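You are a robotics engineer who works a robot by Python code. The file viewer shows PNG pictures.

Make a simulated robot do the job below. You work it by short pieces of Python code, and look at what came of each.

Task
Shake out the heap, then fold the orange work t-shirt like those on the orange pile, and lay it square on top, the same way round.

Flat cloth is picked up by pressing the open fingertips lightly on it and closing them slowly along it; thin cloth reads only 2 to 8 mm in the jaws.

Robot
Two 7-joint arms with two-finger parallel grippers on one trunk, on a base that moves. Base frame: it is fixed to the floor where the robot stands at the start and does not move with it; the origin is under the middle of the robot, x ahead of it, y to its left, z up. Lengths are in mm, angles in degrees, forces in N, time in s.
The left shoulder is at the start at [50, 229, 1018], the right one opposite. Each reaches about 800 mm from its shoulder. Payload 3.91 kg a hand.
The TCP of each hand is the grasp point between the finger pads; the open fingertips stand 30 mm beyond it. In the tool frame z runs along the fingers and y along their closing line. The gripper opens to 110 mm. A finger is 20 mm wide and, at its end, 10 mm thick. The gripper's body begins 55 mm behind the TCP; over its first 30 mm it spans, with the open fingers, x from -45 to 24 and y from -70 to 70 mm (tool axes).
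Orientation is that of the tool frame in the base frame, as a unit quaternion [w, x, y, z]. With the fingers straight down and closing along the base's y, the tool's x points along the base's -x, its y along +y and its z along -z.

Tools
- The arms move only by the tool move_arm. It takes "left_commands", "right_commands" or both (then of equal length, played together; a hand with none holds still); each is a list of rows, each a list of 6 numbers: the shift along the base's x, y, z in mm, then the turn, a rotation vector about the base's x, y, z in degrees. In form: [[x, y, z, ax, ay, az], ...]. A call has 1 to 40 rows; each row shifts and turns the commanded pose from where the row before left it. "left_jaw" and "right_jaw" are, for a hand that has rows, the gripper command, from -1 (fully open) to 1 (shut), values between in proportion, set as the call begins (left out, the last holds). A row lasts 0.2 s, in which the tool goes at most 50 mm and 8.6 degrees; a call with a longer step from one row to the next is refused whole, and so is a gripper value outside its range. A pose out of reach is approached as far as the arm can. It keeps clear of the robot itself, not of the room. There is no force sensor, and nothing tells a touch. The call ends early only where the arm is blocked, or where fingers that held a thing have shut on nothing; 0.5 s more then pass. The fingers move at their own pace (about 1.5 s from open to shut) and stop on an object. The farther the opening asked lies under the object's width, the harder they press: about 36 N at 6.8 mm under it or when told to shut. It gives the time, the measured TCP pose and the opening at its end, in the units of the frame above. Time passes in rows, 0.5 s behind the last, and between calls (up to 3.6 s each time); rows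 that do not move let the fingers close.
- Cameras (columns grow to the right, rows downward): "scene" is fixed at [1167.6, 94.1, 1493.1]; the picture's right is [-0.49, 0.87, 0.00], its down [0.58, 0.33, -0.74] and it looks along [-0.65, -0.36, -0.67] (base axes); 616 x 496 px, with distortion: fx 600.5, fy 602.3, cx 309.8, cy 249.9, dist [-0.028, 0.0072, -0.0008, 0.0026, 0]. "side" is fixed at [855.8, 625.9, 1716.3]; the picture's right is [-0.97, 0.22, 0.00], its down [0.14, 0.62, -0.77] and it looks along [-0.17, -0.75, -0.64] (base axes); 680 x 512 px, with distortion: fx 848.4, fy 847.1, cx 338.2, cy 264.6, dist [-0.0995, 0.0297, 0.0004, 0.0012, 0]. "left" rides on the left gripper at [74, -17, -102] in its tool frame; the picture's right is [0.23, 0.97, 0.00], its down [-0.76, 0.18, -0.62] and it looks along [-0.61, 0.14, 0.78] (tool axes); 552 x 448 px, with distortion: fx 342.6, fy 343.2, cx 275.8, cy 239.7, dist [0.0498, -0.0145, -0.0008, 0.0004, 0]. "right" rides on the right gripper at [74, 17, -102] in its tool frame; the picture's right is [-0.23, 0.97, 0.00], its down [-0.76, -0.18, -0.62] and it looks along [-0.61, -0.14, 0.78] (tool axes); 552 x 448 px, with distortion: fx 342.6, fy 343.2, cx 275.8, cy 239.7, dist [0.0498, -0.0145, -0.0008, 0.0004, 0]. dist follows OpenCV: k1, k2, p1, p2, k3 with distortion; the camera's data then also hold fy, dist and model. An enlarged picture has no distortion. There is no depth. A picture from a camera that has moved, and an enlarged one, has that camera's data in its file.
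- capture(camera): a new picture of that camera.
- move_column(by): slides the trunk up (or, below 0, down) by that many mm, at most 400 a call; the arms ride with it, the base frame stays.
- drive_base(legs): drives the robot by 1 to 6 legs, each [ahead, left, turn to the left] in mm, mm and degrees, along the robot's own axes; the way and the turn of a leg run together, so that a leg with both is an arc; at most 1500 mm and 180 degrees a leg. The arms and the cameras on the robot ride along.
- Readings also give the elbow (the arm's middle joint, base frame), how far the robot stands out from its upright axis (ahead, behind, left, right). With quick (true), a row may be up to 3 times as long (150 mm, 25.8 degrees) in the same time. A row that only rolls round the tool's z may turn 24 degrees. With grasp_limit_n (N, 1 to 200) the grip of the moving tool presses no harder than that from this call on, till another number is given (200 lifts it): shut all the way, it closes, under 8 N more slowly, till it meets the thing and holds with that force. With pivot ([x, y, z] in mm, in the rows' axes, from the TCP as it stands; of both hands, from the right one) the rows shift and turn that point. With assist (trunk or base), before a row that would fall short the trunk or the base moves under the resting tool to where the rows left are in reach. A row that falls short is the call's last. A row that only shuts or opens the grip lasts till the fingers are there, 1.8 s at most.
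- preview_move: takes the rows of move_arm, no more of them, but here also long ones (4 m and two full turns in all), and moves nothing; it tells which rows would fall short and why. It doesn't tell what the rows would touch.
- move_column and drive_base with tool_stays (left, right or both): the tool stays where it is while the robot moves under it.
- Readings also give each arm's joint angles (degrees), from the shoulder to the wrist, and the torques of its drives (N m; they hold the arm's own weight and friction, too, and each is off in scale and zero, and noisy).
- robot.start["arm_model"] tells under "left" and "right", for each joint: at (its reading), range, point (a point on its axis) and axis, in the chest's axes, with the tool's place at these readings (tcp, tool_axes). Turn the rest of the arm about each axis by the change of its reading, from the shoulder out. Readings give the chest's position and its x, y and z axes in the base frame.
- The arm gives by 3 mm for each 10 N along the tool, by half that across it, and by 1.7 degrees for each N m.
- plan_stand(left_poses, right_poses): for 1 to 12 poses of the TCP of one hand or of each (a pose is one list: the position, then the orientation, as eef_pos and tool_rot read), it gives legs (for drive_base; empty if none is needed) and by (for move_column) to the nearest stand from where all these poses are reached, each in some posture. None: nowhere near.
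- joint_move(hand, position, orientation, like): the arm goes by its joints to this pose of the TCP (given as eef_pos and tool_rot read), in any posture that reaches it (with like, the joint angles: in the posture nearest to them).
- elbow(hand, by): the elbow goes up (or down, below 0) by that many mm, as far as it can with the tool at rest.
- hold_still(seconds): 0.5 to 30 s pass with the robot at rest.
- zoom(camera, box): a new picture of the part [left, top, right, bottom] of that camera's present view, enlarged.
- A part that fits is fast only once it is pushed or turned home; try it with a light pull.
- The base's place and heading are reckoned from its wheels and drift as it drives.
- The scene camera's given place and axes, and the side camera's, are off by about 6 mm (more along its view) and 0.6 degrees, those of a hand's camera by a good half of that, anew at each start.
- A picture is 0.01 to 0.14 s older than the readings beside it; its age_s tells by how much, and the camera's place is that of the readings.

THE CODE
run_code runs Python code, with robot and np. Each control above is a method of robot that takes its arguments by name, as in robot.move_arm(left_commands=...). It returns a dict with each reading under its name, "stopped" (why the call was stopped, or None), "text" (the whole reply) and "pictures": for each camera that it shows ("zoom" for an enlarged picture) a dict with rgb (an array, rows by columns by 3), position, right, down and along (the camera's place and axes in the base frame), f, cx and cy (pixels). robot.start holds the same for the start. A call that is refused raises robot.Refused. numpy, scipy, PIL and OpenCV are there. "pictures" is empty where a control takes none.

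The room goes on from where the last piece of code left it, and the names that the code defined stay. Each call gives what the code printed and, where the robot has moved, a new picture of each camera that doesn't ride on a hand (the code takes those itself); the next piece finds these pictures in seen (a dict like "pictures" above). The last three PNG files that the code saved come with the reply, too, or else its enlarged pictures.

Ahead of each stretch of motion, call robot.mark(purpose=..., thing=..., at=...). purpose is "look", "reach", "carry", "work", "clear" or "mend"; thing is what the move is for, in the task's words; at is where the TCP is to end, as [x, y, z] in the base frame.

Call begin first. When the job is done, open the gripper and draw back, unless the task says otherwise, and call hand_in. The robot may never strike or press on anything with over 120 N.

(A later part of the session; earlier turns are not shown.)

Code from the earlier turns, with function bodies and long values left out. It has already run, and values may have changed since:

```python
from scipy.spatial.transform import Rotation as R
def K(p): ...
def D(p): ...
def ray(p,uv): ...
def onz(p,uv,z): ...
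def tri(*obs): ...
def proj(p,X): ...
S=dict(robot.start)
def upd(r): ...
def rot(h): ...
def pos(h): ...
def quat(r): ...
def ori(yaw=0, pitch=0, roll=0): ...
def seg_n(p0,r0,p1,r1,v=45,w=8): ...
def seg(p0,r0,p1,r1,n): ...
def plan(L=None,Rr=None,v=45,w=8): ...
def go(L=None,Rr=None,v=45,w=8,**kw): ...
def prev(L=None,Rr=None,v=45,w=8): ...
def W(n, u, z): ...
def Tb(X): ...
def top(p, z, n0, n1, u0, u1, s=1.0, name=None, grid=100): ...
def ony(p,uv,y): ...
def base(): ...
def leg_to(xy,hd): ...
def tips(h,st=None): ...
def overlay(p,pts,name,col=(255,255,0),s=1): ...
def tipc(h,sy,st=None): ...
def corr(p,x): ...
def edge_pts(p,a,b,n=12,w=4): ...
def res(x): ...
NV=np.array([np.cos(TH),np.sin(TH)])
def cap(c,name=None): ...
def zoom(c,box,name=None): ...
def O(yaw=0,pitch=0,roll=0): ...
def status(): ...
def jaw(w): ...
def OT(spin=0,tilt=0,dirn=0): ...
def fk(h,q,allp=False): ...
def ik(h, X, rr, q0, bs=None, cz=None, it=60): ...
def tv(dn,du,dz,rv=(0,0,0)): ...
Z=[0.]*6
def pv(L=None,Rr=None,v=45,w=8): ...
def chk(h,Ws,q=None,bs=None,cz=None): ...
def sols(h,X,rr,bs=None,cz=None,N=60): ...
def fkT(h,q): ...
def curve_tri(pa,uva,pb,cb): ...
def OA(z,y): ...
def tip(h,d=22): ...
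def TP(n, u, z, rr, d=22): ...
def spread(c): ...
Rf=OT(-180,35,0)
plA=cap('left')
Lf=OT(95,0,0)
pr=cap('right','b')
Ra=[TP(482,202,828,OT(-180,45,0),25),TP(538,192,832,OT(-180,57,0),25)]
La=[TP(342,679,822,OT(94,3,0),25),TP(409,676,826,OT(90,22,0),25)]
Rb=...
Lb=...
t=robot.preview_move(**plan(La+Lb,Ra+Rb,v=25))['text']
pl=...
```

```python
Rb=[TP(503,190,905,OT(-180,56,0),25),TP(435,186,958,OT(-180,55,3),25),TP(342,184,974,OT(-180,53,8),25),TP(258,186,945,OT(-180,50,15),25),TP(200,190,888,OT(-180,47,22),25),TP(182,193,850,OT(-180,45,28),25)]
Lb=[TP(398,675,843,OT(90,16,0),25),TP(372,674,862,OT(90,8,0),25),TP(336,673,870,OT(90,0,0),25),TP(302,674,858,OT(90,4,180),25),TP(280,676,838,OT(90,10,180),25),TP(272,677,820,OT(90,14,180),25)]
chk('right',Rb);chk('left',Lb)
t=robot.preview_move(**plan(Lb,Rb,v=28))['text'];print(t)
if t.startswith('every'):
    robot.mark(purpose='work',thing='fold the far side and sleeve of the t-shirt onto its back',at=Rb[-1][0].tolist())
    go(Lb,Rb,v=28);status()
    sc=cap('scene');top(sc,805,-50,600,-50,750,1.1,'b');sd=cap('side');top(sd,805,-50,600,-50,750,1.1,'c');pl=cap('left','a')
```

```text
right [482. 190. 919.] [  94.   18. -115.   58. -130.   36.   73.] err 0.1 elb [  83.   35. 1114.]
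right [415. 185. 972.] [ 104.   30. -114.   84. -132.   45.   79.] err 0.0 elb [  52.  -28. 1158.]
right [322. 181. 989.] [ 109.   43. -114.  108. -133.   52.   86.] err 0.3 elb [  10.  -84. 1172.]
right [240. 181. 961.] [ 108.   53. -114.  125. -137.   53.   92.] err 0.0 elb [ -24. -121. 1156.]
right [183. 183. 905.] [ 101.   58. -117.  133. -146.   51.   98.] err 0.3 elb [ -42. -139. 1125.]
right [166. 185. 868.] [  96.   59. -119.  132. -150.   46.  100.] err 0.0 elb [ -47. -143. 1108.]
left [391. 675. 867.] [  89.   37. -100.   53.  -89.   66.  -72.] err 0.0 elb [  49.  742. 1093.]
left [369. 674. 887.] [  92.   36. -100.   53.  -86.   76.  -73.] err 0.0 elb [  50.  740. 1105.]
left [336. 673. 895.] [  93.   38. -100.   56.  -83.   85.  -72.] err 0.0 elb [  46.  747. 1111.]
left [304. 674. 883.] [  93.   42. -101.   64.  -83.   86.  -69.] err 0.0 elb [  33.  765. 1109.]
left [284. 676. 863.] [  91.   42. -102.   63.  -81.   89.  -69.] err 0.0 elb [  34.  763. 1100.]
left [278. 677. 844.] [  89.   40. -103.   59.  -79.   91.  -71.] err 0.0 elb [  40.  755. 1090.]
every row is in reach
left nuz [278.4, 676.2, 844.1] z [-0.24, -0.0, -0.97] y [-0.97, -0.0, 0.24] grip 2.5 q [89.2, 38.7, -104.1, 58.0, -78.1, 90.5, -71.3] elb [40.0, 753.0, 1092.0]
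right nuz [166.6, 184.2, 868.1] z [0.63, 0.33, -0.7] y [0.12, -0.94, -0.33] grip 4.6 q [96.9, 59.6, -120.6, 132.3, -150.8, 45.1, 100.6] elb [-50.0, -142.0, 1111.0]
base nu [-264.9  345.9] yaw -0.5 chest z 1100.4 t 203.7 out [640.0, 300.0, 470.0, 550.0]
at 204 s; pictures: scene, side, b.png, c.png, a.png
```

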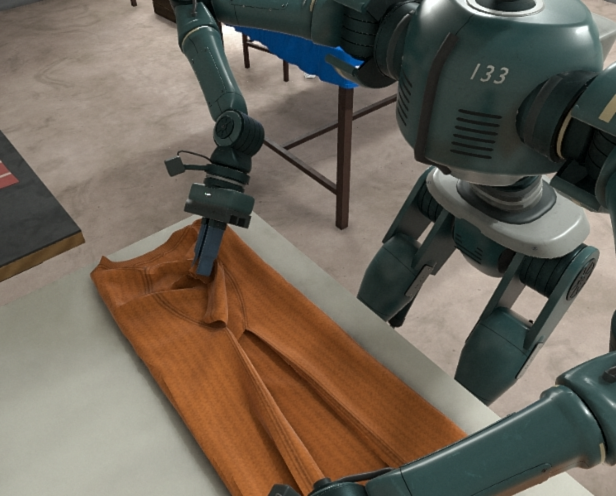

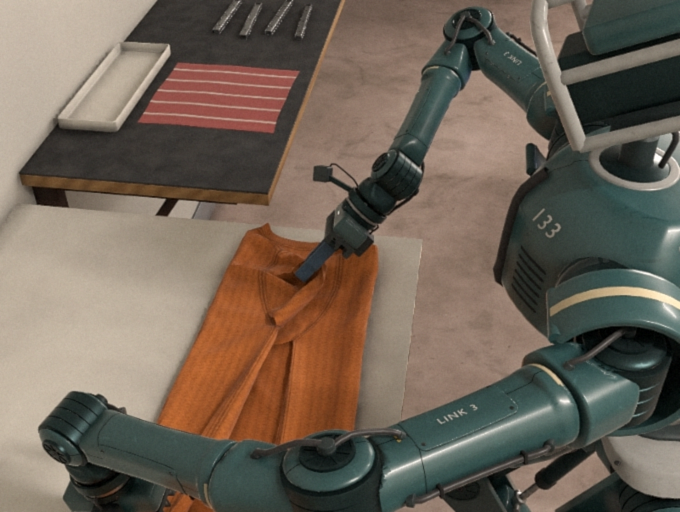

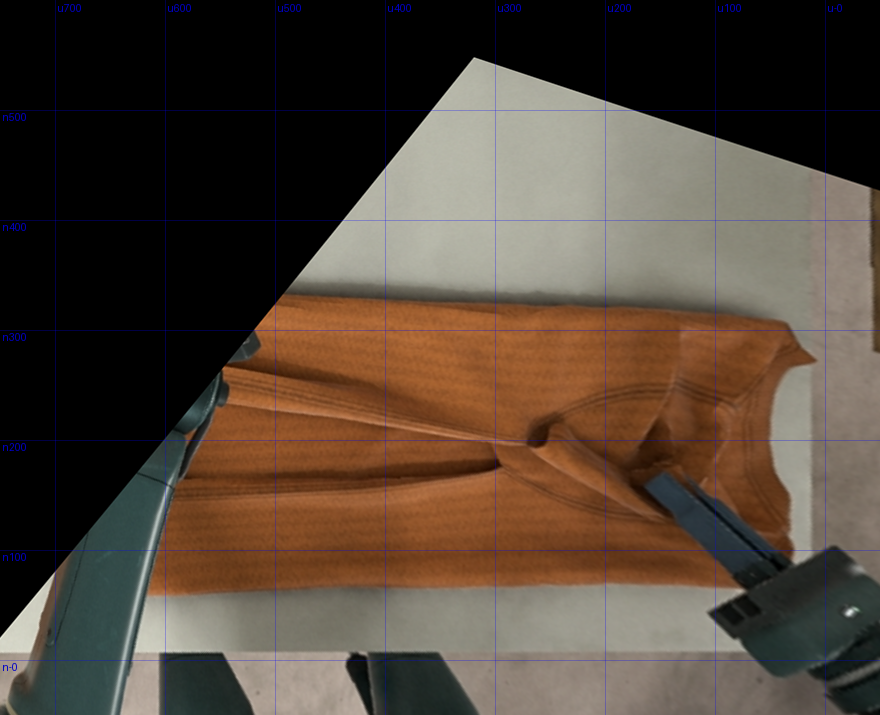

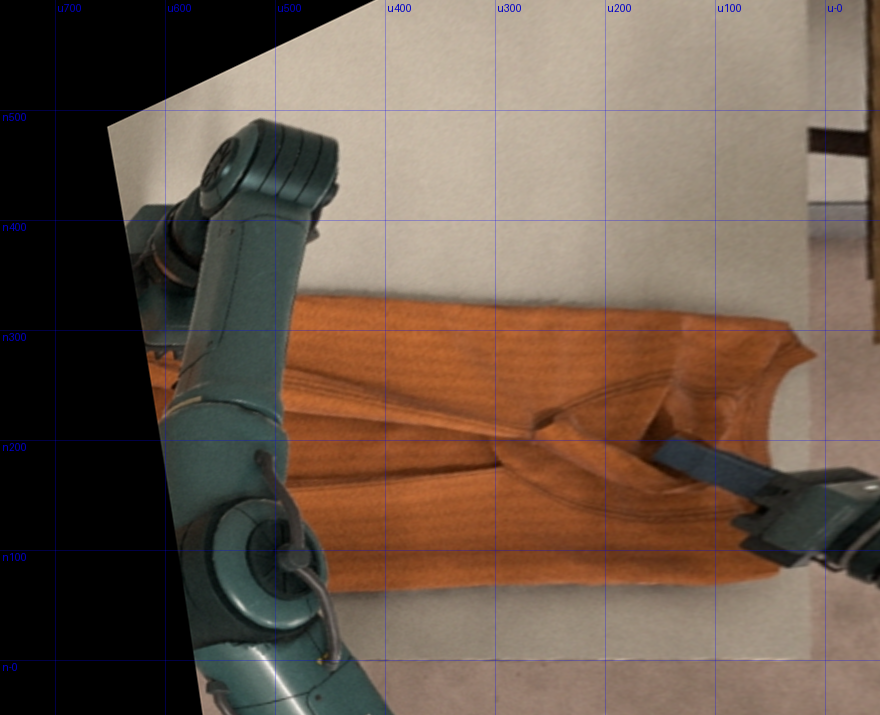

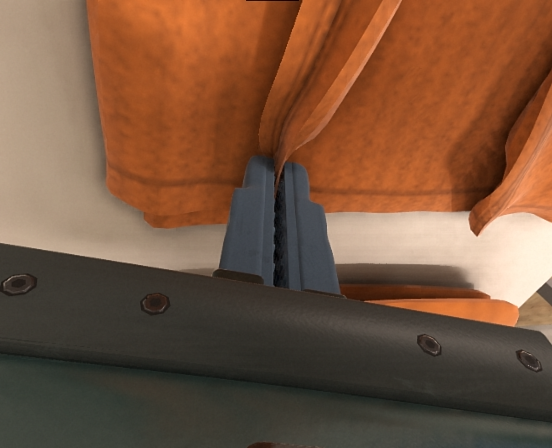

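```python
print([Tb(onz(pl,uv,806)).round().tolist() for uv in [(107,185),(86,5),(155,226),(400,211),(477,234)]])
top(pl,805,50,400,580,780,2.5,'a',grid=25)
Rb=[TP(250,190,932,OT(-180,47,20),25),TP(330,188,1008,OT(-180,45,10),25),TP(410,186,988,OT(-180,42,3),25),TP(445,186,935,OT(-180,42,0),25)]
Lb=[TP(300,675,848,OT(90,8,180),25),TP(340,668,880,OT(90,0,0),25),TP(372,668,872,OT(90,8,0),25),TP(390,674,850,OT(90,12,0),25)]
chk('right',Rb);print(spread(plan(Lb,Rb,v=30)))
```

```text
[[340.0, 686.0, 806.0], [341.0, 625.0, 806.0], [321.0, 706.0, 806.0], [193.0, 690.0, 806.0], [127.0, 704.0, 806.0]]
right [233. 184. 949.] [ 110.   53. -118.  124. -132.   48.   91.] err 0.0 elb [ -28. -122. 1161.]
right [ 313.  185. 1026.] [ 119.   41. -116.  105. -111.   52.   75.] err 0.4 elb [ 1.000e+00 -7.500e+01  1.212e+03]
right [ 393.  185. 1007.] [ 113.   28. -117.   81. -103.   51.   61.] err 0.4 elb [  45.  -18. 1200.]
right [428. 186. 954.] [ 105.   22. -119.   70. -105.   46.   60.] err 0.1 elb [  67.   11. 1168.]
[494, 494, 494, 496, 495, 495, 496, 497, 496, 496, 497, 497, 497, 498]
at 204 s; pictures: a.png
```

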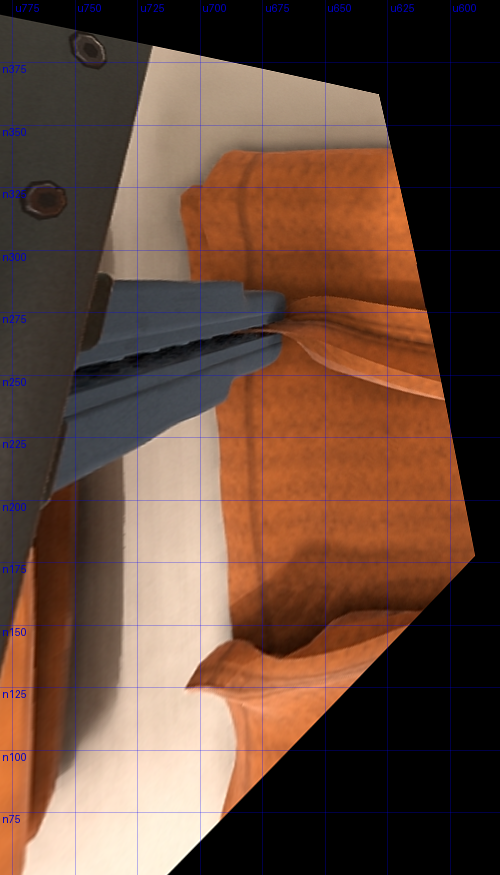

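```python
robot.mark(purpose='mend',thing='reset the far fold line of the t-shirt',at=Rb[-1][0].tolist())
go(Lb,Rb,v=30);status()
za=zoom('side',[100,170,330,400],'a');sd=cap('side');top(sd,805,-50,600,-50,750,1.1,'c')
```

```text
left nuz [384.6, 673.9, 874.5] z [0.2, 0.0, -0.98] y [-0.98, 0.0, -0.2] grip 2.5 q [90.3, 34.4, -100.3, 49.7, -86.6, 71.1, -73.8] elb [54.0, 733.0, 1098.0]
right nuz [428.4, 186.7, 953.0] z [0.67, -0.0, -0.74] y [-0.0, -1.0, -0.0] grip 4.6 q [103.2, 23.3, -114.9, 69.4, -107.4, 48.2, 58.7] elb [66.0, 10.0, 1158.0]
base nu [-264.9  345.9] yaw -0.5 chest z 1099.6 t 207.6 out [720.0, 300.0, 450.0, 410.0]
at 208 s; pictures: scene, side, a.png, c.png
```

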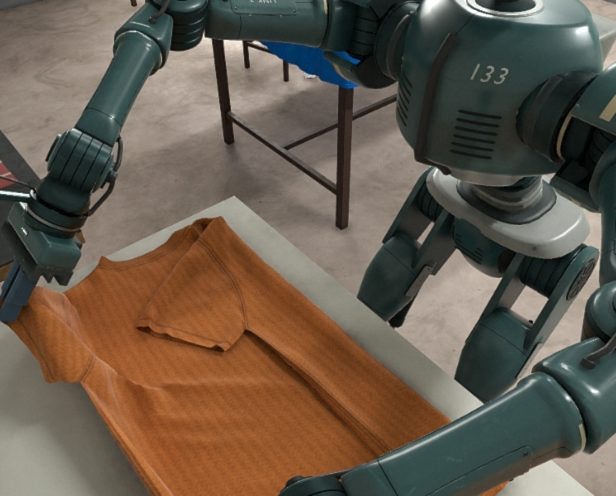

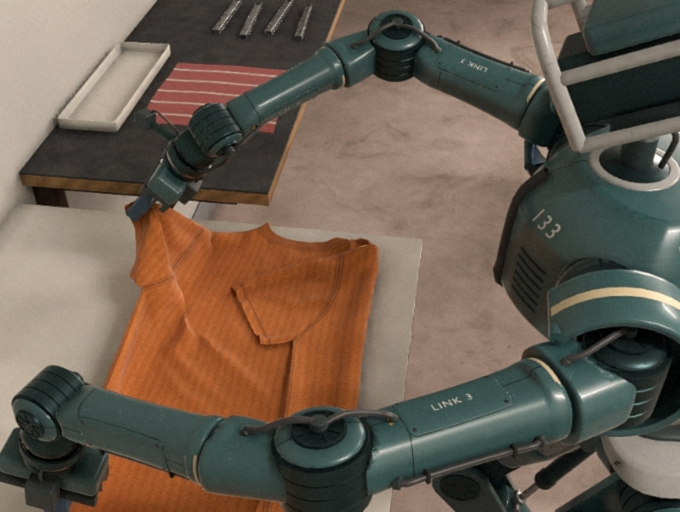

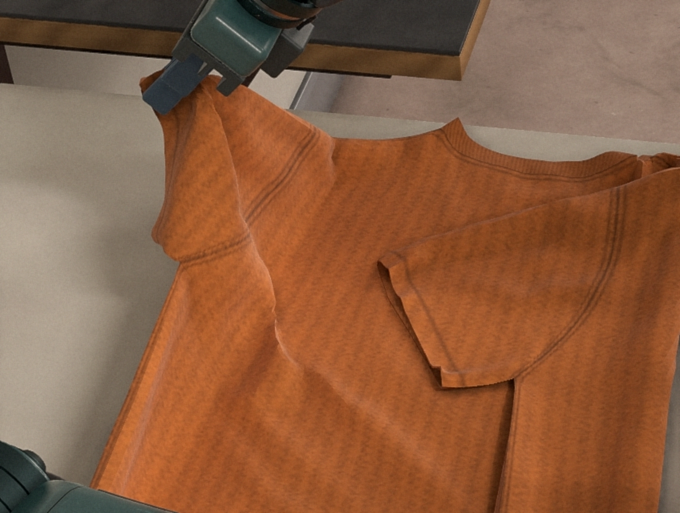

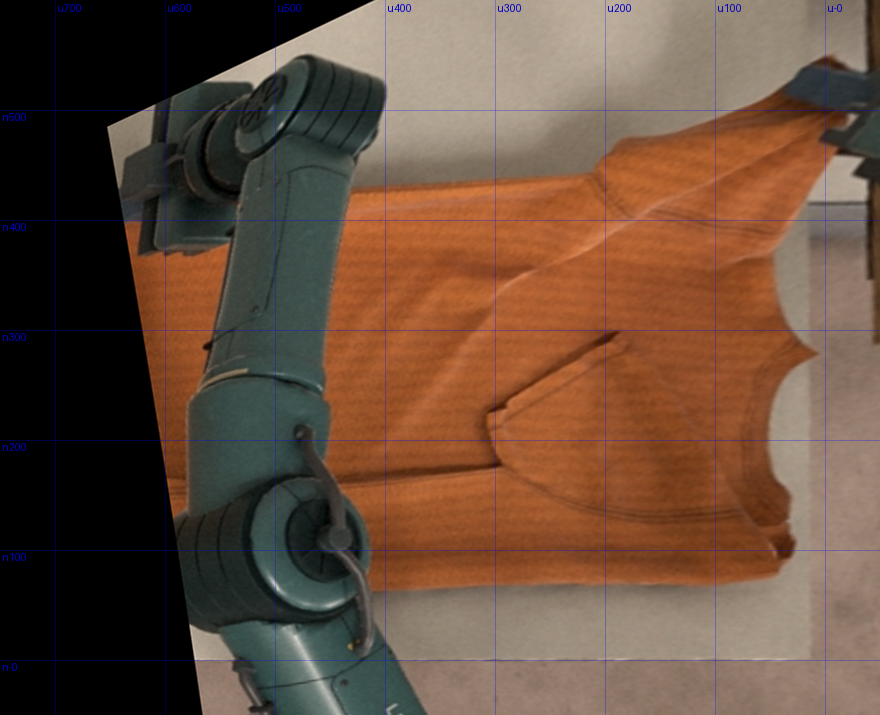

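```python
Rb=[TP(400,183,942,OT(-180,48,0),25),TP(347,180,948,OT(-180,52,3),25),TP(292,179,898,OT(-180,56,8),25),TP(243,180,850,OT(-180,58,12),25)]
Lb=[TP(366,672,857,OT(90,6,0),25),TP(335,671,862,OT(90,0,0),25),TP(302,673,845,OT(90,7,180),25),TP(276,676,822,OT(90,14,180),25)]
chk('right',Rb);print(spread(plan(Lb,Rb,v=26)))
robot.mark(purpose='work',thing='fold the far side and sleeve of the t-shirt onto its back',at=Rb[-1][0].tolist())
go(Lb,Rb,v=26);status()
za=zoom('side',[160,200,400,400],'a');sc=cap('scene');top(sc,805,-50,600,-50,750,1.1,'b');sd=cap('side');top(sd,805,-50,600,-50,750,1.1,'c');pl=cap('left')
```

```text
right [381. 183. 959.] [ 108.   31. -118.   89. -124.   50.   78.] err 0.0 elb [  47.  -30. 1174.]
right [327. 179. 963.] [ 110.   39. -119.  106. -135.   53.   89.] err 0.0 elb [  22.  -67. 1176.]
right [271. 176. 912.] [ 102.   47. -120.  119. -157.   55.  104.] err 0.1 elb [   4.  -99. 1136.]
right [222. 176. 863.] [  22.   44.  -37.  125. -161.   65.   53.] err 19.6 elb [-104. -115.  926.]
[497, 497, 498, 498, 498, 498, 497, 497, 497, 498, 499]
left nuz [290.1, 675.2, 854.5] z [-0.19, 0.0, -0.98] y [-0.98, 0.0, 0.19] grip 2.5 q [90.6, 38.3, -104.2, 57.4, -78.6, 89.3, -71.6] elb [42.0, 751.0, 1097.0]
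right nuz [246.6, 174.1, 886.9] z [0.82, 0.15, -0.55] y [0.08, -0.99, -0.15] grip 4.6 q [67.7, 54.5, -86.7, 122.5, -163.6, 60.1, 86.1] elb [-38.0, -123.0, 1026.0]
base nu [-264.9  345.9] yaw -0.5 chest z 1099.7 t 210.6 out [640.0, 300.0, 470.0, 530.0]
at 211 s; pictures: scene, side, a.png, b.png, c.png
```

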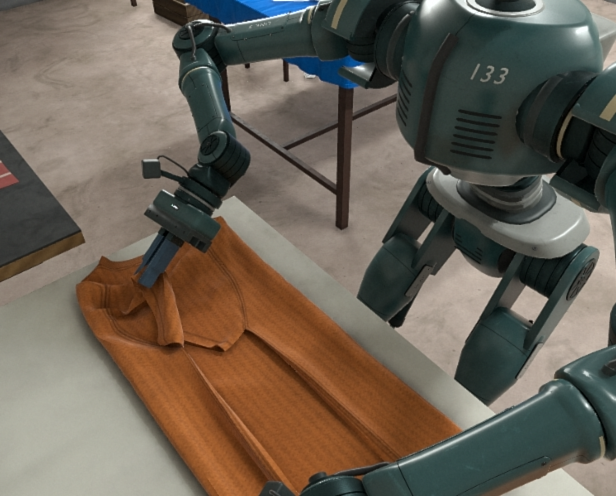

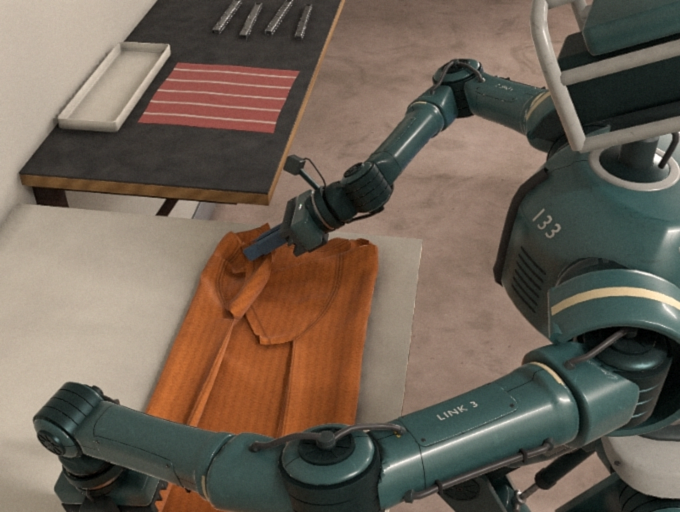

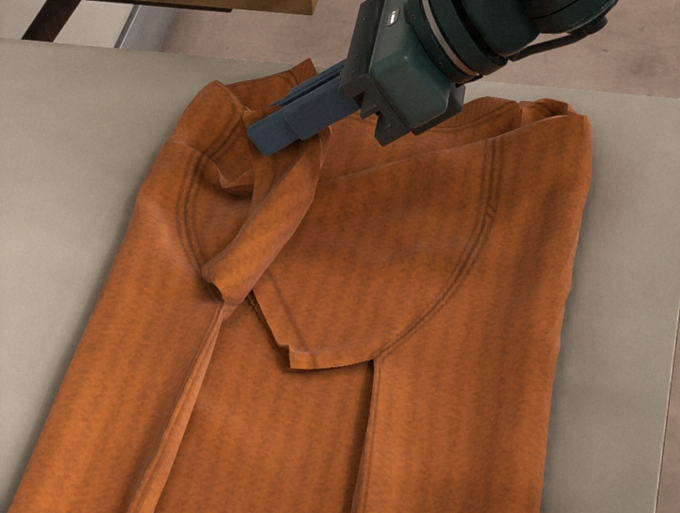

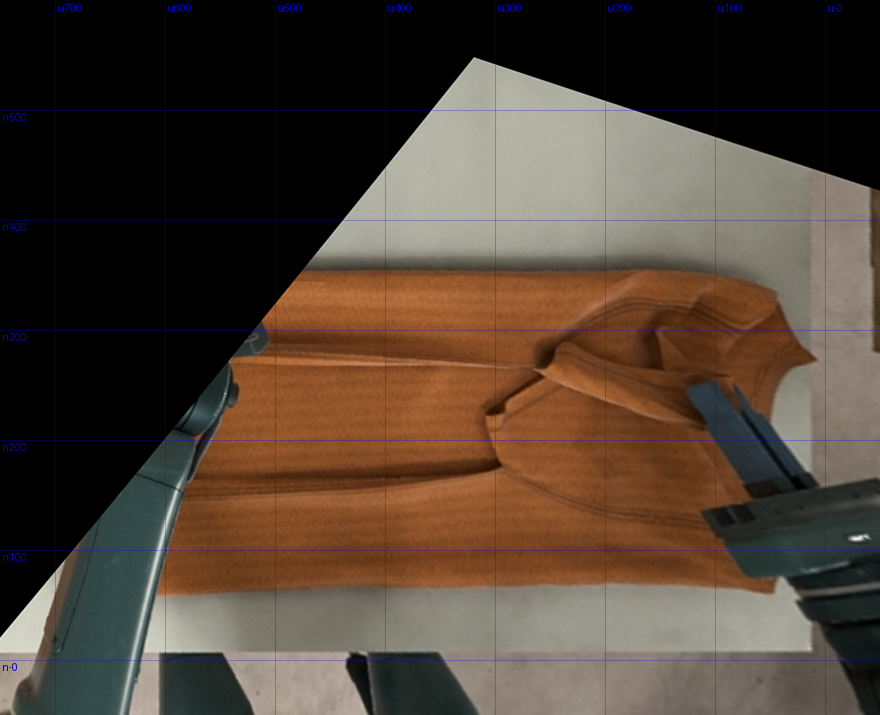

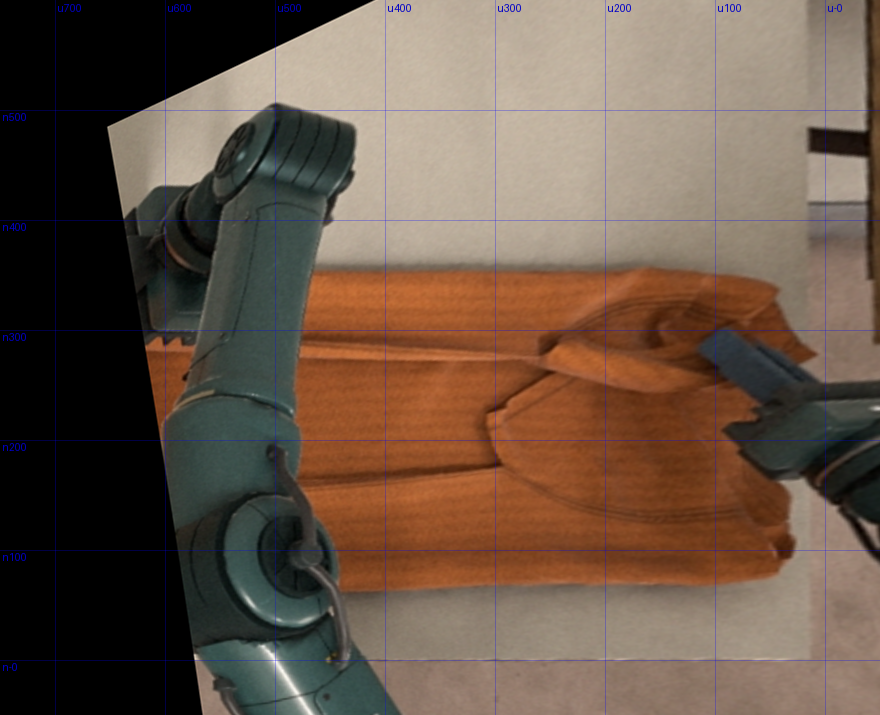

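```python
Rb=[TP(235,186,853,OT(-180,46,26),25)];Lb=[TP(274,676,823,OT(90,14,180),25)]
chk('right',Rb)
go(Lb,Rb,v=18,w=6);status();print(tip('left',25),tip('right',25))
za=zoom('side',[160,200,400,400],'a');sd=cap('side');top(sd,805,-50,600,-50,750,1.1,'c');pl=cap('left')
print([Tb(onz(pl,uv,806)).round().tolist() for uv in [(107,185),(86,5)]])
```

```text
right [219. 178. 870.] [  70.   59.  -87.  123. -141.   50.   79.] err 0.2 elb [ -52. -140. 1041.]
left nuz [279.6, 676.2, 847.3] z [-0.25, 0.0, -0.97] y [-0.97, 0.0, 0.25] grip 2.5 q [89.7, 38.2, -104.5, 57.2, -77.7, 91.1, -71.9] elb [42.0, 751.0, 1093.0]
right nuz [219.1, 178.5, 870.3] z [0.65, 0.31, -0.69] y [0.12, -0.94, -0.31] grip 4.6 q [69.8, 59.1, -86.6, 122.3, -141.3, 50.0, 78.0] elb [-55.0, -139.0, 1040.0]
base nu [-264.9  345.9] yaw -0.5 chest z 1099.7 t 211.8 out [640.0, 300.0, 470.0, 550.0]
[273.43044767 676.18582945 823.07474189] [235.28654929 186.37993107 852.96635492]
[[341.0, 687.0, 806.0], [342.0, 625.0, 806.0]]
at 212 s; pictures: scene, side, a.png, c.png
```

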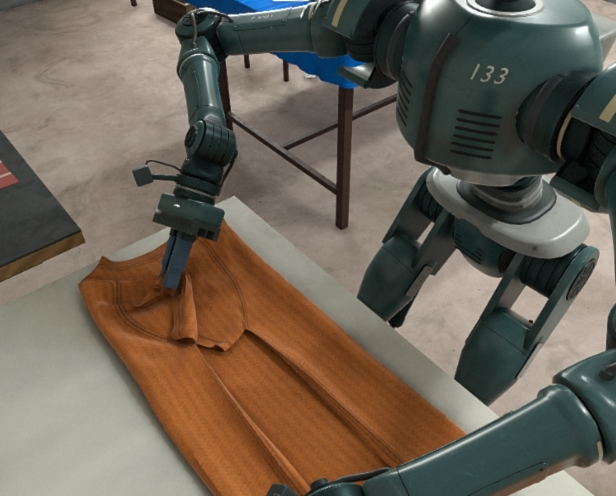

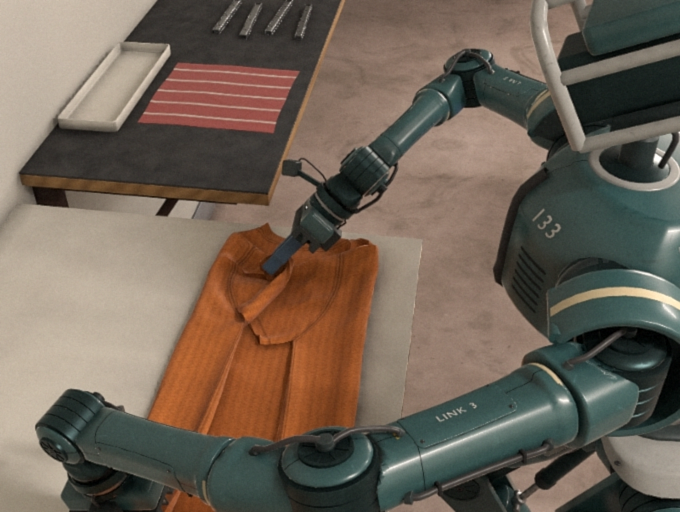

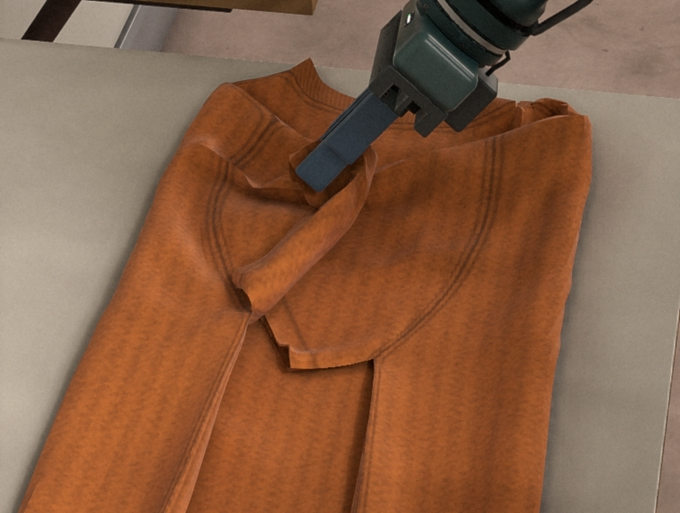

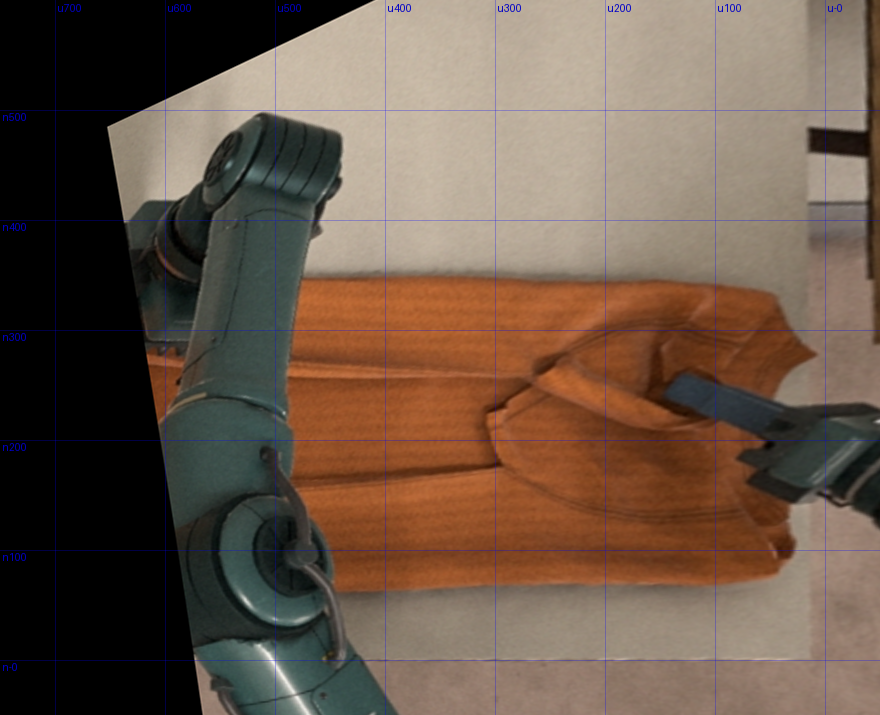

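```python
go([TP(270,677,819,OT(90,14,180),25)],[TP(212,194,838,OT(-185,40,26),25)],v=14)
La=[TP(266,679,822,OT(90,14,180),25),TP(268,684,880,OT(90,8,180),25)]
Ra=[TP(206,196,838,OT(-185,38,26),25),TP(205,190,893,OT(-195,22,26),25)]
robot.mark(purpose='clear',thing='far fold of the t-shirt',at=Ra[-1][0].tolist())
upd(robot.move_arm(**plan(La,Ra,v=[3,28]),left_jaw=jaw(30),right_jaw=jaw(44)));status()
za=zoom('scene',[60,220,280,400],'a');zb=zoom('side',[190,210,350,370],'b');sd=cap('side');top(sd,805,-50,600,-50,750,1.1,'c');pl=cap('left')
```

```text
left nuz [271.4, 683.1, 905.1] z [-0.14, -0.0, -0.99] y [-0.99, -0.0, 0.14] grip 30.6 q [96.7, 46.0, -102.6, 69.7, -79.7, 91.5, -66.6] elb [15.0, 784.0, 1120.0]
right nuz [196.3, 186.5, 916.0] z [0.34, 0.16, -0.93] y [-0.21, -0.95, -0.25] grip 43.5 q [82.8, 50.3, -82.5, 116.9, -107.4, 77.0, 81.8] elb [-9.0, -109.0, 1074.0]
base nu [-264.9  345.9] yaw -0.5 chest z 1097.9 t 214.8 out [610.0, 300.0, 500.0, 520.0]
at 215 s; pictures: scene, side, a.png, b.png, c.png
```

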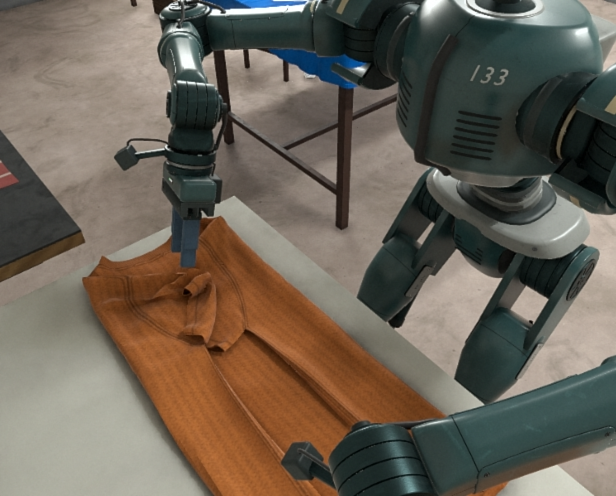

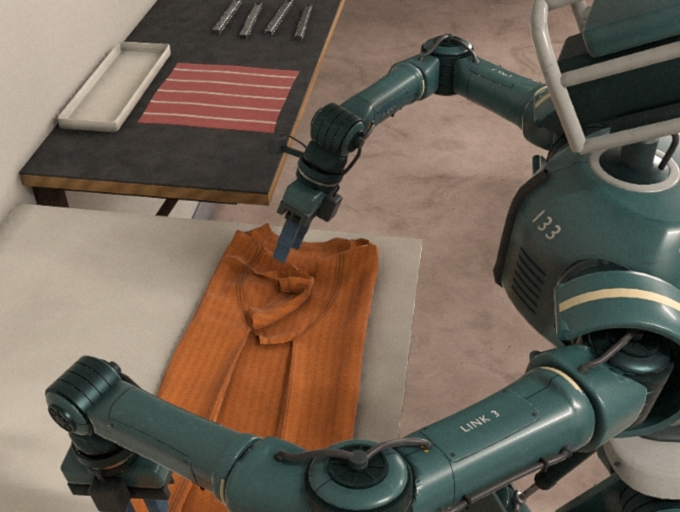

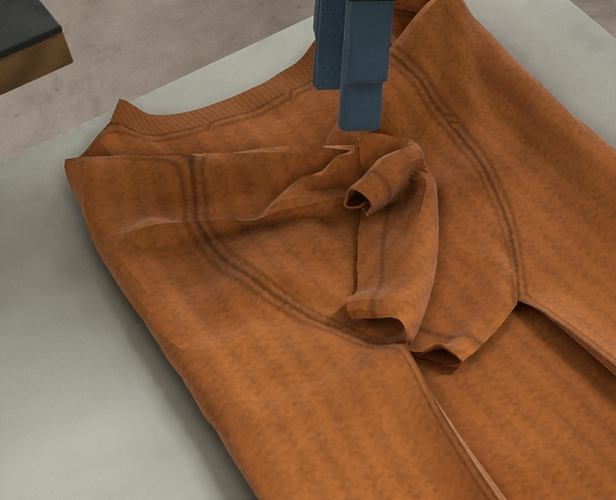

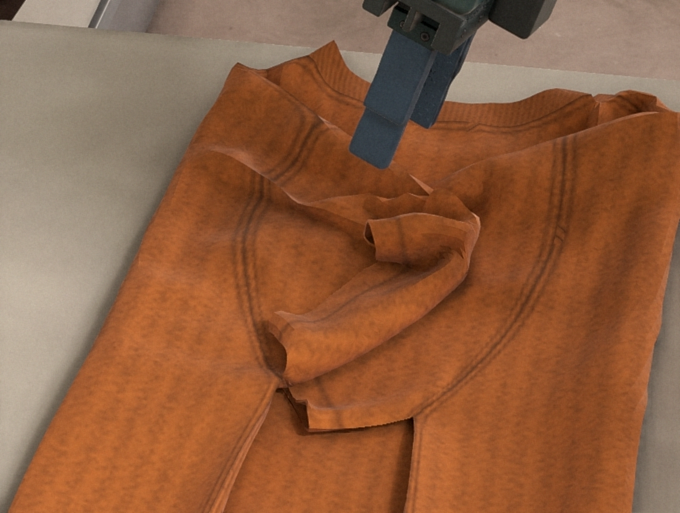

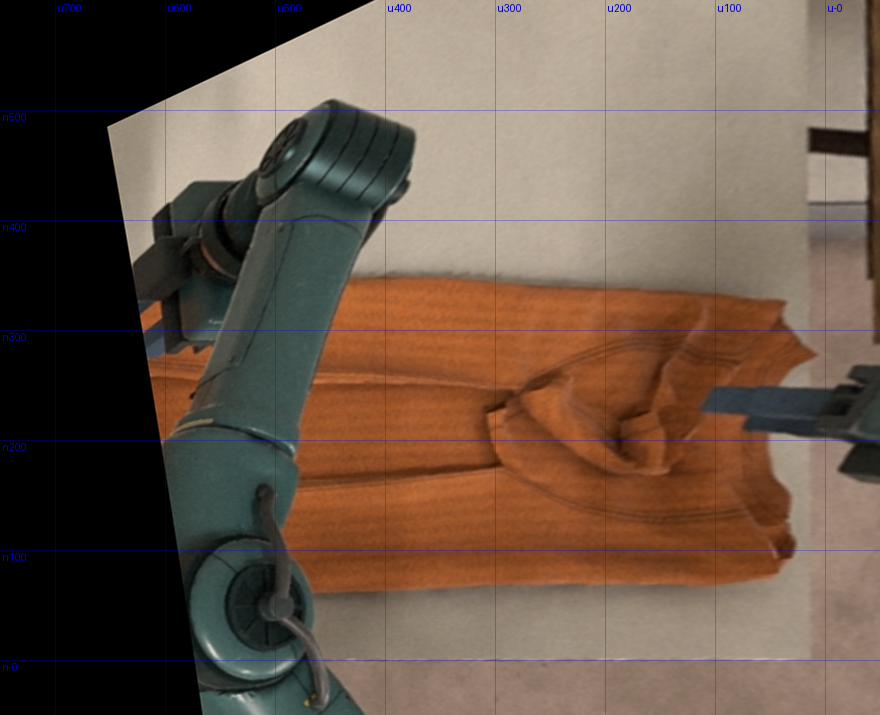

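```python
for nm,ua,ub in [('tip',(346,198),(367,230)),('bend',(416,143),(476,218)),('cuff end',(349,303),(275,315)),('armpit',(408,345),(279,384)),('seam',(192,222),(263,180)),('corner',(67,160),(237,65))]:
    x,e=tri((za,ua),(zb,ub));print(nm,Tb(x).round(),e)
pr=cap('right','a');pl=cap('left','b');top(pl,805,0,400,580,800,2.2,'c',grid=25)
```

```text
tip [218. 192. 830.] [0.1, 0.1]
bend [166. 180. 832.] [1.8, 1.8]
cuff end [252. 251. 821.] [0.2, 0.2]
armpit [241. 290. 815.] [0.5, 0.5]
seam [287. 134. 808.] [1.2, 1.2]
corner [321.  49. 814.] [0.5, 0.5]
at 215 s; pictures: a.png, b.png, c.png
```

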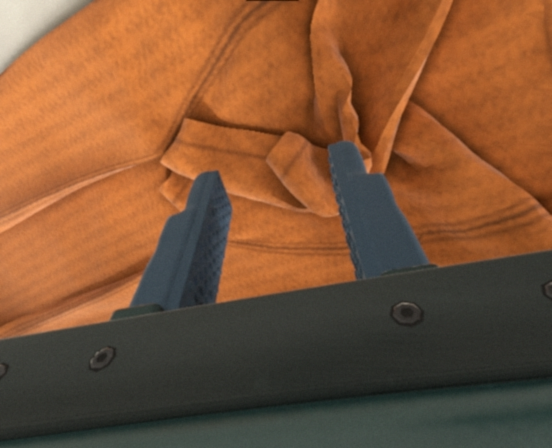

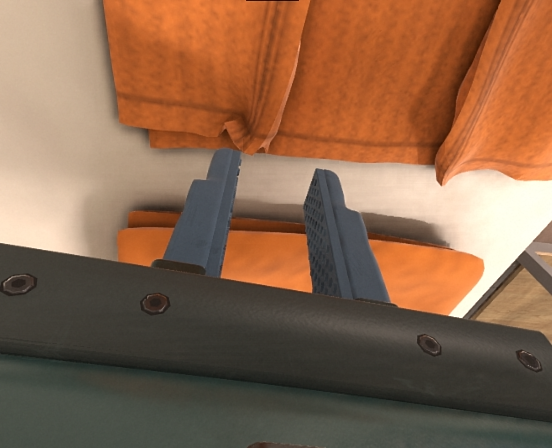

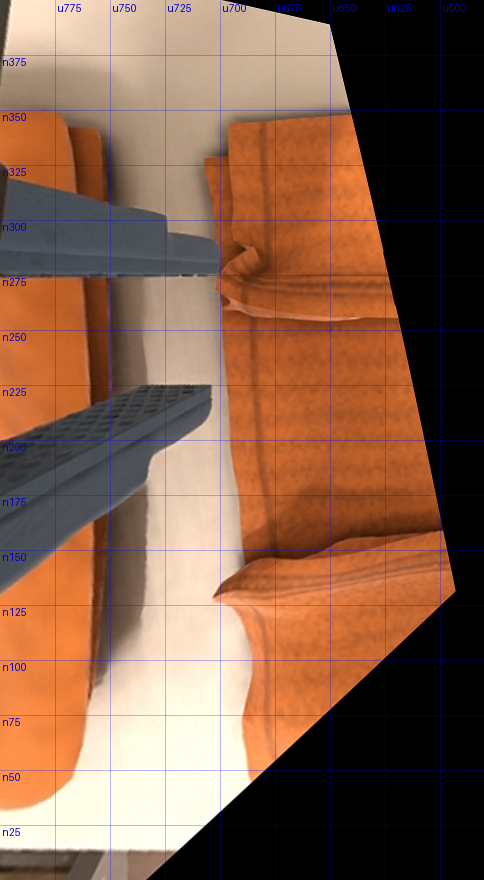

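```python
Rk=OT(-205,0,0)
Ra=[TP(250,205,865,Rk,30),TP(253,205,815.5,Rk,30),TP(132,238,815.5,Rk,30),TP(120,250,880,Rk,30)]
chk('right',Ra)
robot.mark(purpose='work',thing='smooth the far sleeve of the t-shirt',at=Ra[2][0].tolist())
go(Rr=Ra,v=[30,20,22,30]);status()
za=zoom('scene',[60,200,300,400],'a');zb=zoom('side',[190,210,390,380],'b');sc=cap('scene');top(sc,805,-50,600,-50,750,1.1,'c')
```

```text
right [250. 205. 895.] [ 85.  30. -85.  85. -94.  92.  79.] err 0.1 elb [  58.  -26. 1077.]
right [253. 205. 846.] [ 81.  30. -88.  83. -98.  87.  78.] err 0.0 elb [  57.  -23. 1054.]
right [132. 238. 846.] [  79.   35.  -89.  112. -100.   88.  101.] err 0.0 elb [  41.  -48. 1048.]
right [120. 250. 910.] [ 85.  34. -84. 115. -92.  95. 105.] err 0.1 elb [  50.  -41. 1077.]
left nuz [271.3, 683.2, 904.3] z [-0.14, -0.0, -0.99] y [-0.99, -0.0, 0.14] grip 30.6 q [96.3, 45.9, -102.7, 69.5, -79.7, 91.3, -66.7] elb [16.0, 783.0, 1122.0]
right nuz [119.6, 249.0, 910.3] z [0.0, 0.0, -1.0] y [-0.42, -0.91, -0.0] grip 43.5 q [84.2, 34.2, -83.6, 114.7, -93.0, 94.8, 104.6] elb [46.0, -41.0, 1076.0]
base nu [-264.9  345.9] yaw -0.5 chest z 1100.8 t 218.4 out [610.0, 300.0, 500.0, 450.0]
at 218 s; pictures: scene, side, a.png, b.png, c.png
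```

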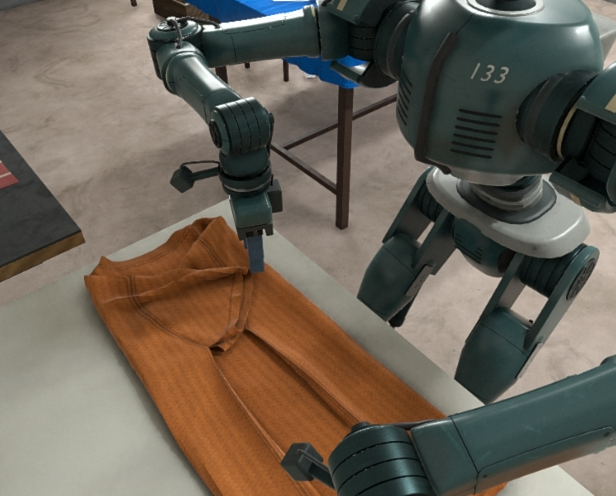

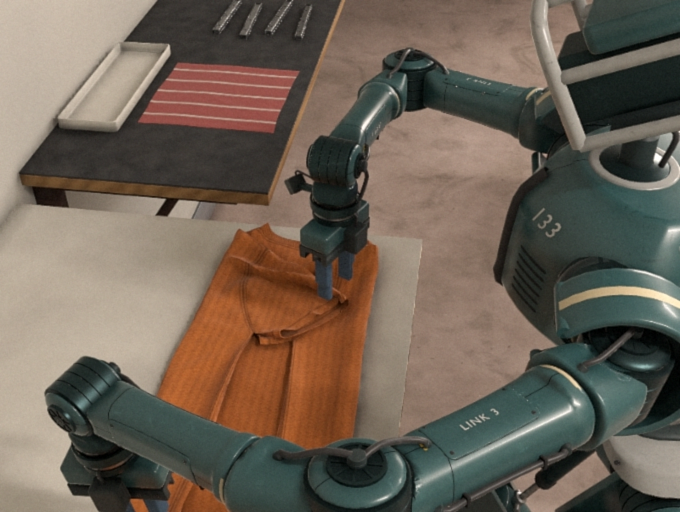

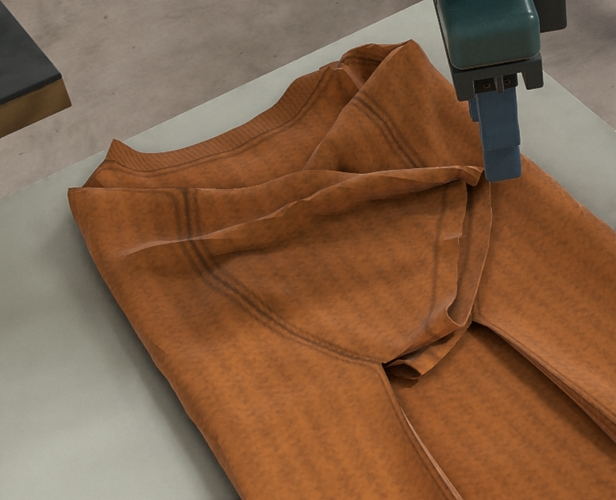

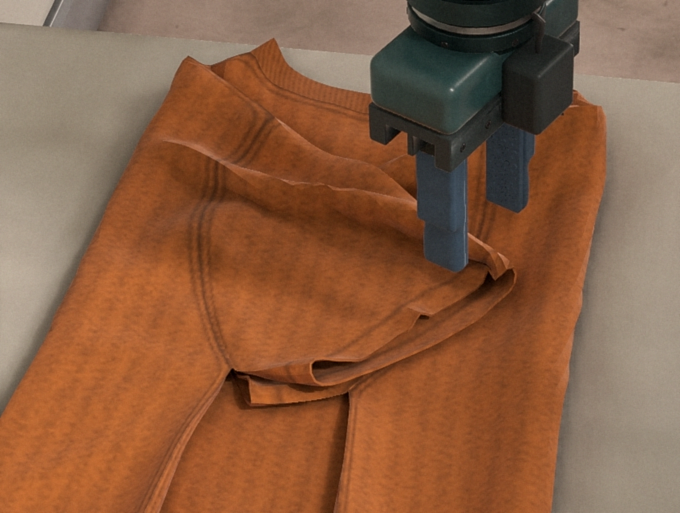

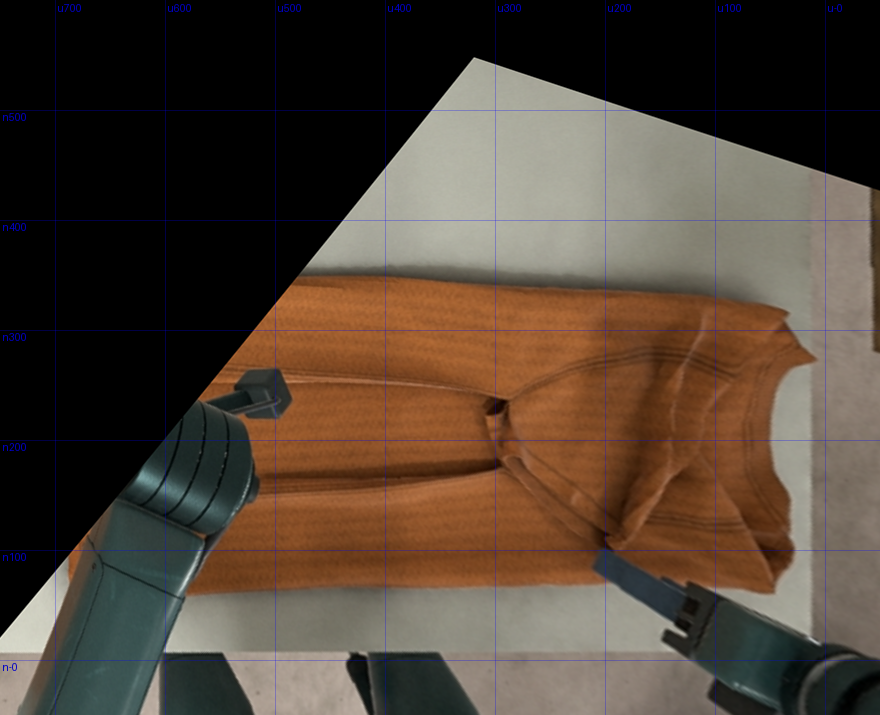

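```python
print('stool feet',[Tb(onz(plA,uv,0)).round().tolist() for uv in [(522,200),(478,305)]],'bin',[Tb(onz(plA,uv,z)).round().tolist() for uv,z in [((412,232),0),((437,295),300)]])
print('stool seat',[Tb(onz(plA,(500,320),z)).round().tolist() for z in (300,450)])
def segd(a,b,c,d):
    t=np.linspace(0,1,9)[:,None];A=a+(b-a)*t;B=c+(d-c)*t
    return np.linalg.norm(A[:,None]-B[None],axis=2).min()
def caps(h,q):
    t,M,pts,axs=fk(h,q,True)
    return [(pts[1],pts[3],58),(pts[3],pts[5],50),(pts[5],t-M[:,2]*70,55),(t-M[:,2]*102+M[:,0]*60,t-M[:,2]*102+M[:,0]*80,25)]
def clear(ql,qr):
    return min(segd(a,b,c,d)-r1-r2 for a,b,r1 in caps('left',ql) for c,d,r2 in caps('right',qr))
def OF(spin,fw,lat=0): # lean forward (+n) by fw and sideways (+u) by lat
    return R.from_rotvec(np.r_[NV,0]*np.radians(lat))*OT(spin,fw,0)
key=[(688,803,-9),(870,1100,0),(1035,850,0),(425,805,9),(738,1150,0),(1050,875,0)]
res_=[]
for near in('right','left'):
  far='left' if near=='right' else 'right'
  for nb in(-265,-225):
    for ub in(690,740,790,840):
      for yaw in((-25,-12,0) if near=='right' else (0,12,25)):
        for cz in(1060,1150):
          q={'left':np.array([96.,46,-102,70,-80,91,20]),'right':np.array([95.,40,-105,90,-93,85,60])};E=[];Cl=[]
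          for u,z,lat in key:
            for h,n,fw in((near,98,12),(far,308,20)):
                sp=180 if h=='left' else -180
                X,rr=TP(n,u,z,OF(sp,fw,lat),30);q[h],e,el=ik(h,X,rr,q[h],(nb,ub,yaw),cz,it=30);E.append(e)
            Cl.append(clear(q['left'],q['right']))
          res_.append((round(max(E)),round(min(Cl)),near,nb,ub,yaw,cz,np.round(E).tolist(),np.round(Cl).tolist()))
for r_ in sorted(res_,key=lambda t:t[0]+max(0,30-t[1]))[:12]: print(r_)
```

```text
stool feet [[-854.0, 1204.0, 0.0], [-1014.0, 1856.0, 0.0]] bin [[-467.0, 1438.0, 0.0], [-515.0, 1530.0, 300.0]]
stool seat [[-847.0, 1633.0, 300.0], [-672.0, 1473.0, 450.0]]
(111, 20, 'right', -225, 840, -25, 1060, [0.0, 0.0, 0.0, 0.0, 96.0, 0.0, 0.0, 86.0, 0.0, 0.0, 111.0, 0.0], [20.0, 20.0, 69.0, 48.0, 20.0, 76.0])
(114, 19, 'right', -225, 790, -12, 1150, [0.0, 0.0, 0.0, 0.0, 87.0, 0.0, 0.0, 114.0, 0.0, 0.0, 102.0, 0.0], [20.0, 19.0, 60.0, 70.0, 20.0, 70.0])
(114, 19, 'right', -225, 840, -25, 1150, [0.0, 0.0, 0.0, 0.0, 96.0, 0.0, 0.0, 94.0, 0.0, 0.0, 114.0, 0.0], [20.0, 20.0, 80.0, 53.0, 19.0, 89.0])
(117, 20, 'right', -265, 840, -25, 1150, [0.0, 0.0, 0.0, 0.0, 117.0, 0.0, 0.0, 104.0, 0.0, 0.0, 111.0, 0.0], [20.0, 20.0, 95.0, 56.0, 20.0, 93.0])
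(116, 15, 'right', -225, 790, -12, 1060, [0.0, 0.0, 0.0, 0.0, 88.0, 0.0, 0.0, 116.0, 0.0, 0.0, 101.0, 0.0], [19.0, 15.0, 53.0, 82.0, 15.0, 60.0])
(120, 15, 'right', -265, 840, -25, 1060, [0.0, 0.0, 0.0, 0.0, 99.0, 0.0, 0.0, 95.0, 0.0, 0.0, 120.0, 0.0], [20.0, 17.0, 78.0, 46.0, 15.0, 87.0])
(124, 15, 'right', -265, 790, -12, 1150, [0.0, 0.0, 0.0, 0.0, 90.0, 0.0, 0.0, 124.0, 0.0, 0.0, 102.0, 0.0], [20.0, 17.0, 67.0, 77.0, 15.0, 74.0])
(117, 5, 'right', -265, 790, -12, 1060, [0.0, 0.0, 0.0, 0.0, 87.0, 0.0, 0.0, 117.0, 0.0, 0.0, 100.0, 0.0], [20.0, 10.0, 58.0, 70.0, 5.0, 68.0])
(132, 15, 'right', -225, 740, 0, 1150, [0.0, 0.0, 0.0, 0.0, 91.0, 0.0, 0.0, 132.0, 0.0, 0.0, 89.0, 0.0], [20.0, 15.0, 47.0, 84.0, 15.0, 53.0])
(130, 10, 'right', -225, 690, 0, 1150, [0.0, 0.0, 0.0, 0.0, 126.0, 0.0, 0.0, 99.0, 0.0, 0.0, 130.0, 0.0], [20.0, 10.0, 82.0, 61.0, 10.0, 86.0])
(137, 17, 'right', -225, 740, -12, 1150, [0.0, 0.0, 0.0, 0.0, 130.0, 0.0, 0.0, 78.0, 0.0, 0.0, 137.0, 0.0], [20.0, 17.0, 96.0, 41.0, 19.0, 102.0])
(137, 16, 'left', -225, 740, 0, 1150, [0.0, 0.0, 0.0, 0.0, 0.0, 108.0, 137.0, 0.0, 0.0, 0.0, 0.0, 108.0], [20.0, 18.0, 74.0, 92.0, 16.0, 74.0])
at 218 s; pictures: none, as the robot has not moved
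```

```python
keys={'p1':(688,803,-9),'t1':(870,1100,0),'r1':(1035,850,-12),'p2':(425,805,9),'t2':(700,1100,0),'r2':(1050,875,-12)}
def test(stand,cz,near,ks,spn=None,fws=(10,18)):
    far='left' if near=='right' else 'right';spn=spn or {'left':180,'right':-180};out={}
    for k in ks:
        u,z,lat=keys[k] if isinstance(k,str) else k
        q={'left':np.array([96.,46,-102,70,-80,85,spn['left']-160.]),'right':np.array([95.,40,-105,90,-93,85,-spn['right']-120.])};E=0
        for h,n,fw in((near,98,fws[0]),(far,308,fws[1])):
            X,rr=TP(n,u,z,OF(spn[h],fw,lat),30);q[h],e,el=ik(h,X,rr,q[h],stand,cz,it=40);E=max(E,e)
        out[k]=(round(E),round(clear(q['left'],q['right'])))
    return out
for near,yaws in(('right',(-30,-15,0)),('left',(0,15,30))):
  for yaw in yaws:
    for ub in(560,640,720,800,880,960,1040):
        o=test((-235,ub,yaw),1100,near,keys)
        print(near,yaw,ub,' '.join(k+('' if v[1]>10 else '!') for k,v in o.items() if v[0]<2))
```

```text
right -30 560 p2
right -30 640 p2
right -30 720 p1 p2 t2
right -30 800 p1 t2
right -30 880 p1 t1 t2
right -30 960 p1 t1 t2
right -30 1040 p1 t1 r1
right -15 560 p2
right -15 640 p1 p2 t2
right -15 720 p1 t2
right -15 800 p1 t1 t2
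right -15 880 p1 t1 t2
right -15 960 p1 t1
right -15 1040 t1 r1 r2
right 0 560 p1 t2!
right 0 640 p1 t2
right 0 720 p1 t1! t2
right 0 800 p1 t1 t2
right 0 880 t1
right 0 960 t1 r1 r2
right 0 1040 r1 r2
left 0 560 p2
left 0 640 p1 t2
left 0 720 p1 t2
left 0 800 p1 t1 t2
left 0 880 p1 t1 t2!
left 0 960 t1 r1 r2
left 0 1040 t1! r1 r2
left 15 560 p1 t2
left 15 640 p1 t2
left 15 720 p1 t1 t2
left 15 800 p1 t1 t2
left 15 880 t1 r1 r2
left 15 960 t1 r1 r2
left 15 1040 r1 r2
left 30 560 p1 t2
left 30 640 p1 t1 t2
left 30 720 p1 t1 t2
left 30 800 t1 r1 r2
left 30 880 t1 r1 r2
left 30 960 r1 r2
left 30 1040 r1 r2
at 218 s; pictures: none, as the robot has not moved
```

```python
def test2(stand,cz,u,z,lat,nn=100,nf=300,fws=(8,22)):
    q={'left':np.array([96.,46,-102,70,-80,85,20.]),'right':np.array([95.,40,-105,90,-93,85,60.])};E=0
    for h,n,fw,sp in(('right',nn,fws[0],-180),('left',nf,fws[1],180)):
        X,rr=TP(n,u,z,OF(sp,fw,lat),30);q[h],e,el=ik(h,X,rr,q[h],stand,cz,it=40);E=max(E,e,3*(q[h][3]<22))
    return E<2,round(clear(q['left'],q['right']))
for nb in(-255,-215):
  for yaw in(-12,0):
    for cz in(1040,1100):
        def win(u,z,lat):
            o=[(ub,test2((nb,ub,yaw),cz,u,z,lat)) for ub in range(int(u)-300,int(u)+320,30)]
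            o=[(ub,c) for ub,(ok,c) in o if ok and c>0]
            return (o[0],o[-1]) if o else None
        print(nb,yaw,cz,'p2',win(425,805,9),'p1',win(688,803,-9),'up',win(620,1000,0),'r2',win(1050,875,-8))
```

```text
-255 -12 1040 p2 None p1 None up None r2 None
-255 -12 1100 p2 None p1 None up None r2 None
-255 0 1040 p2 None p1 None up None r2 None
-255 0 1100 p2 None p1 None up None r2 None
-215 -12 1040 p2 None p1 None up None r2 None
-215 -12 1100 p2 None p1 None up None r2 None
-215 0 1040 p2 None p1 None up None r2 None
-215 0 1100 p2 None p1 None up None r2 None
at 218 s; pictures: none, as the robot has not moved
```

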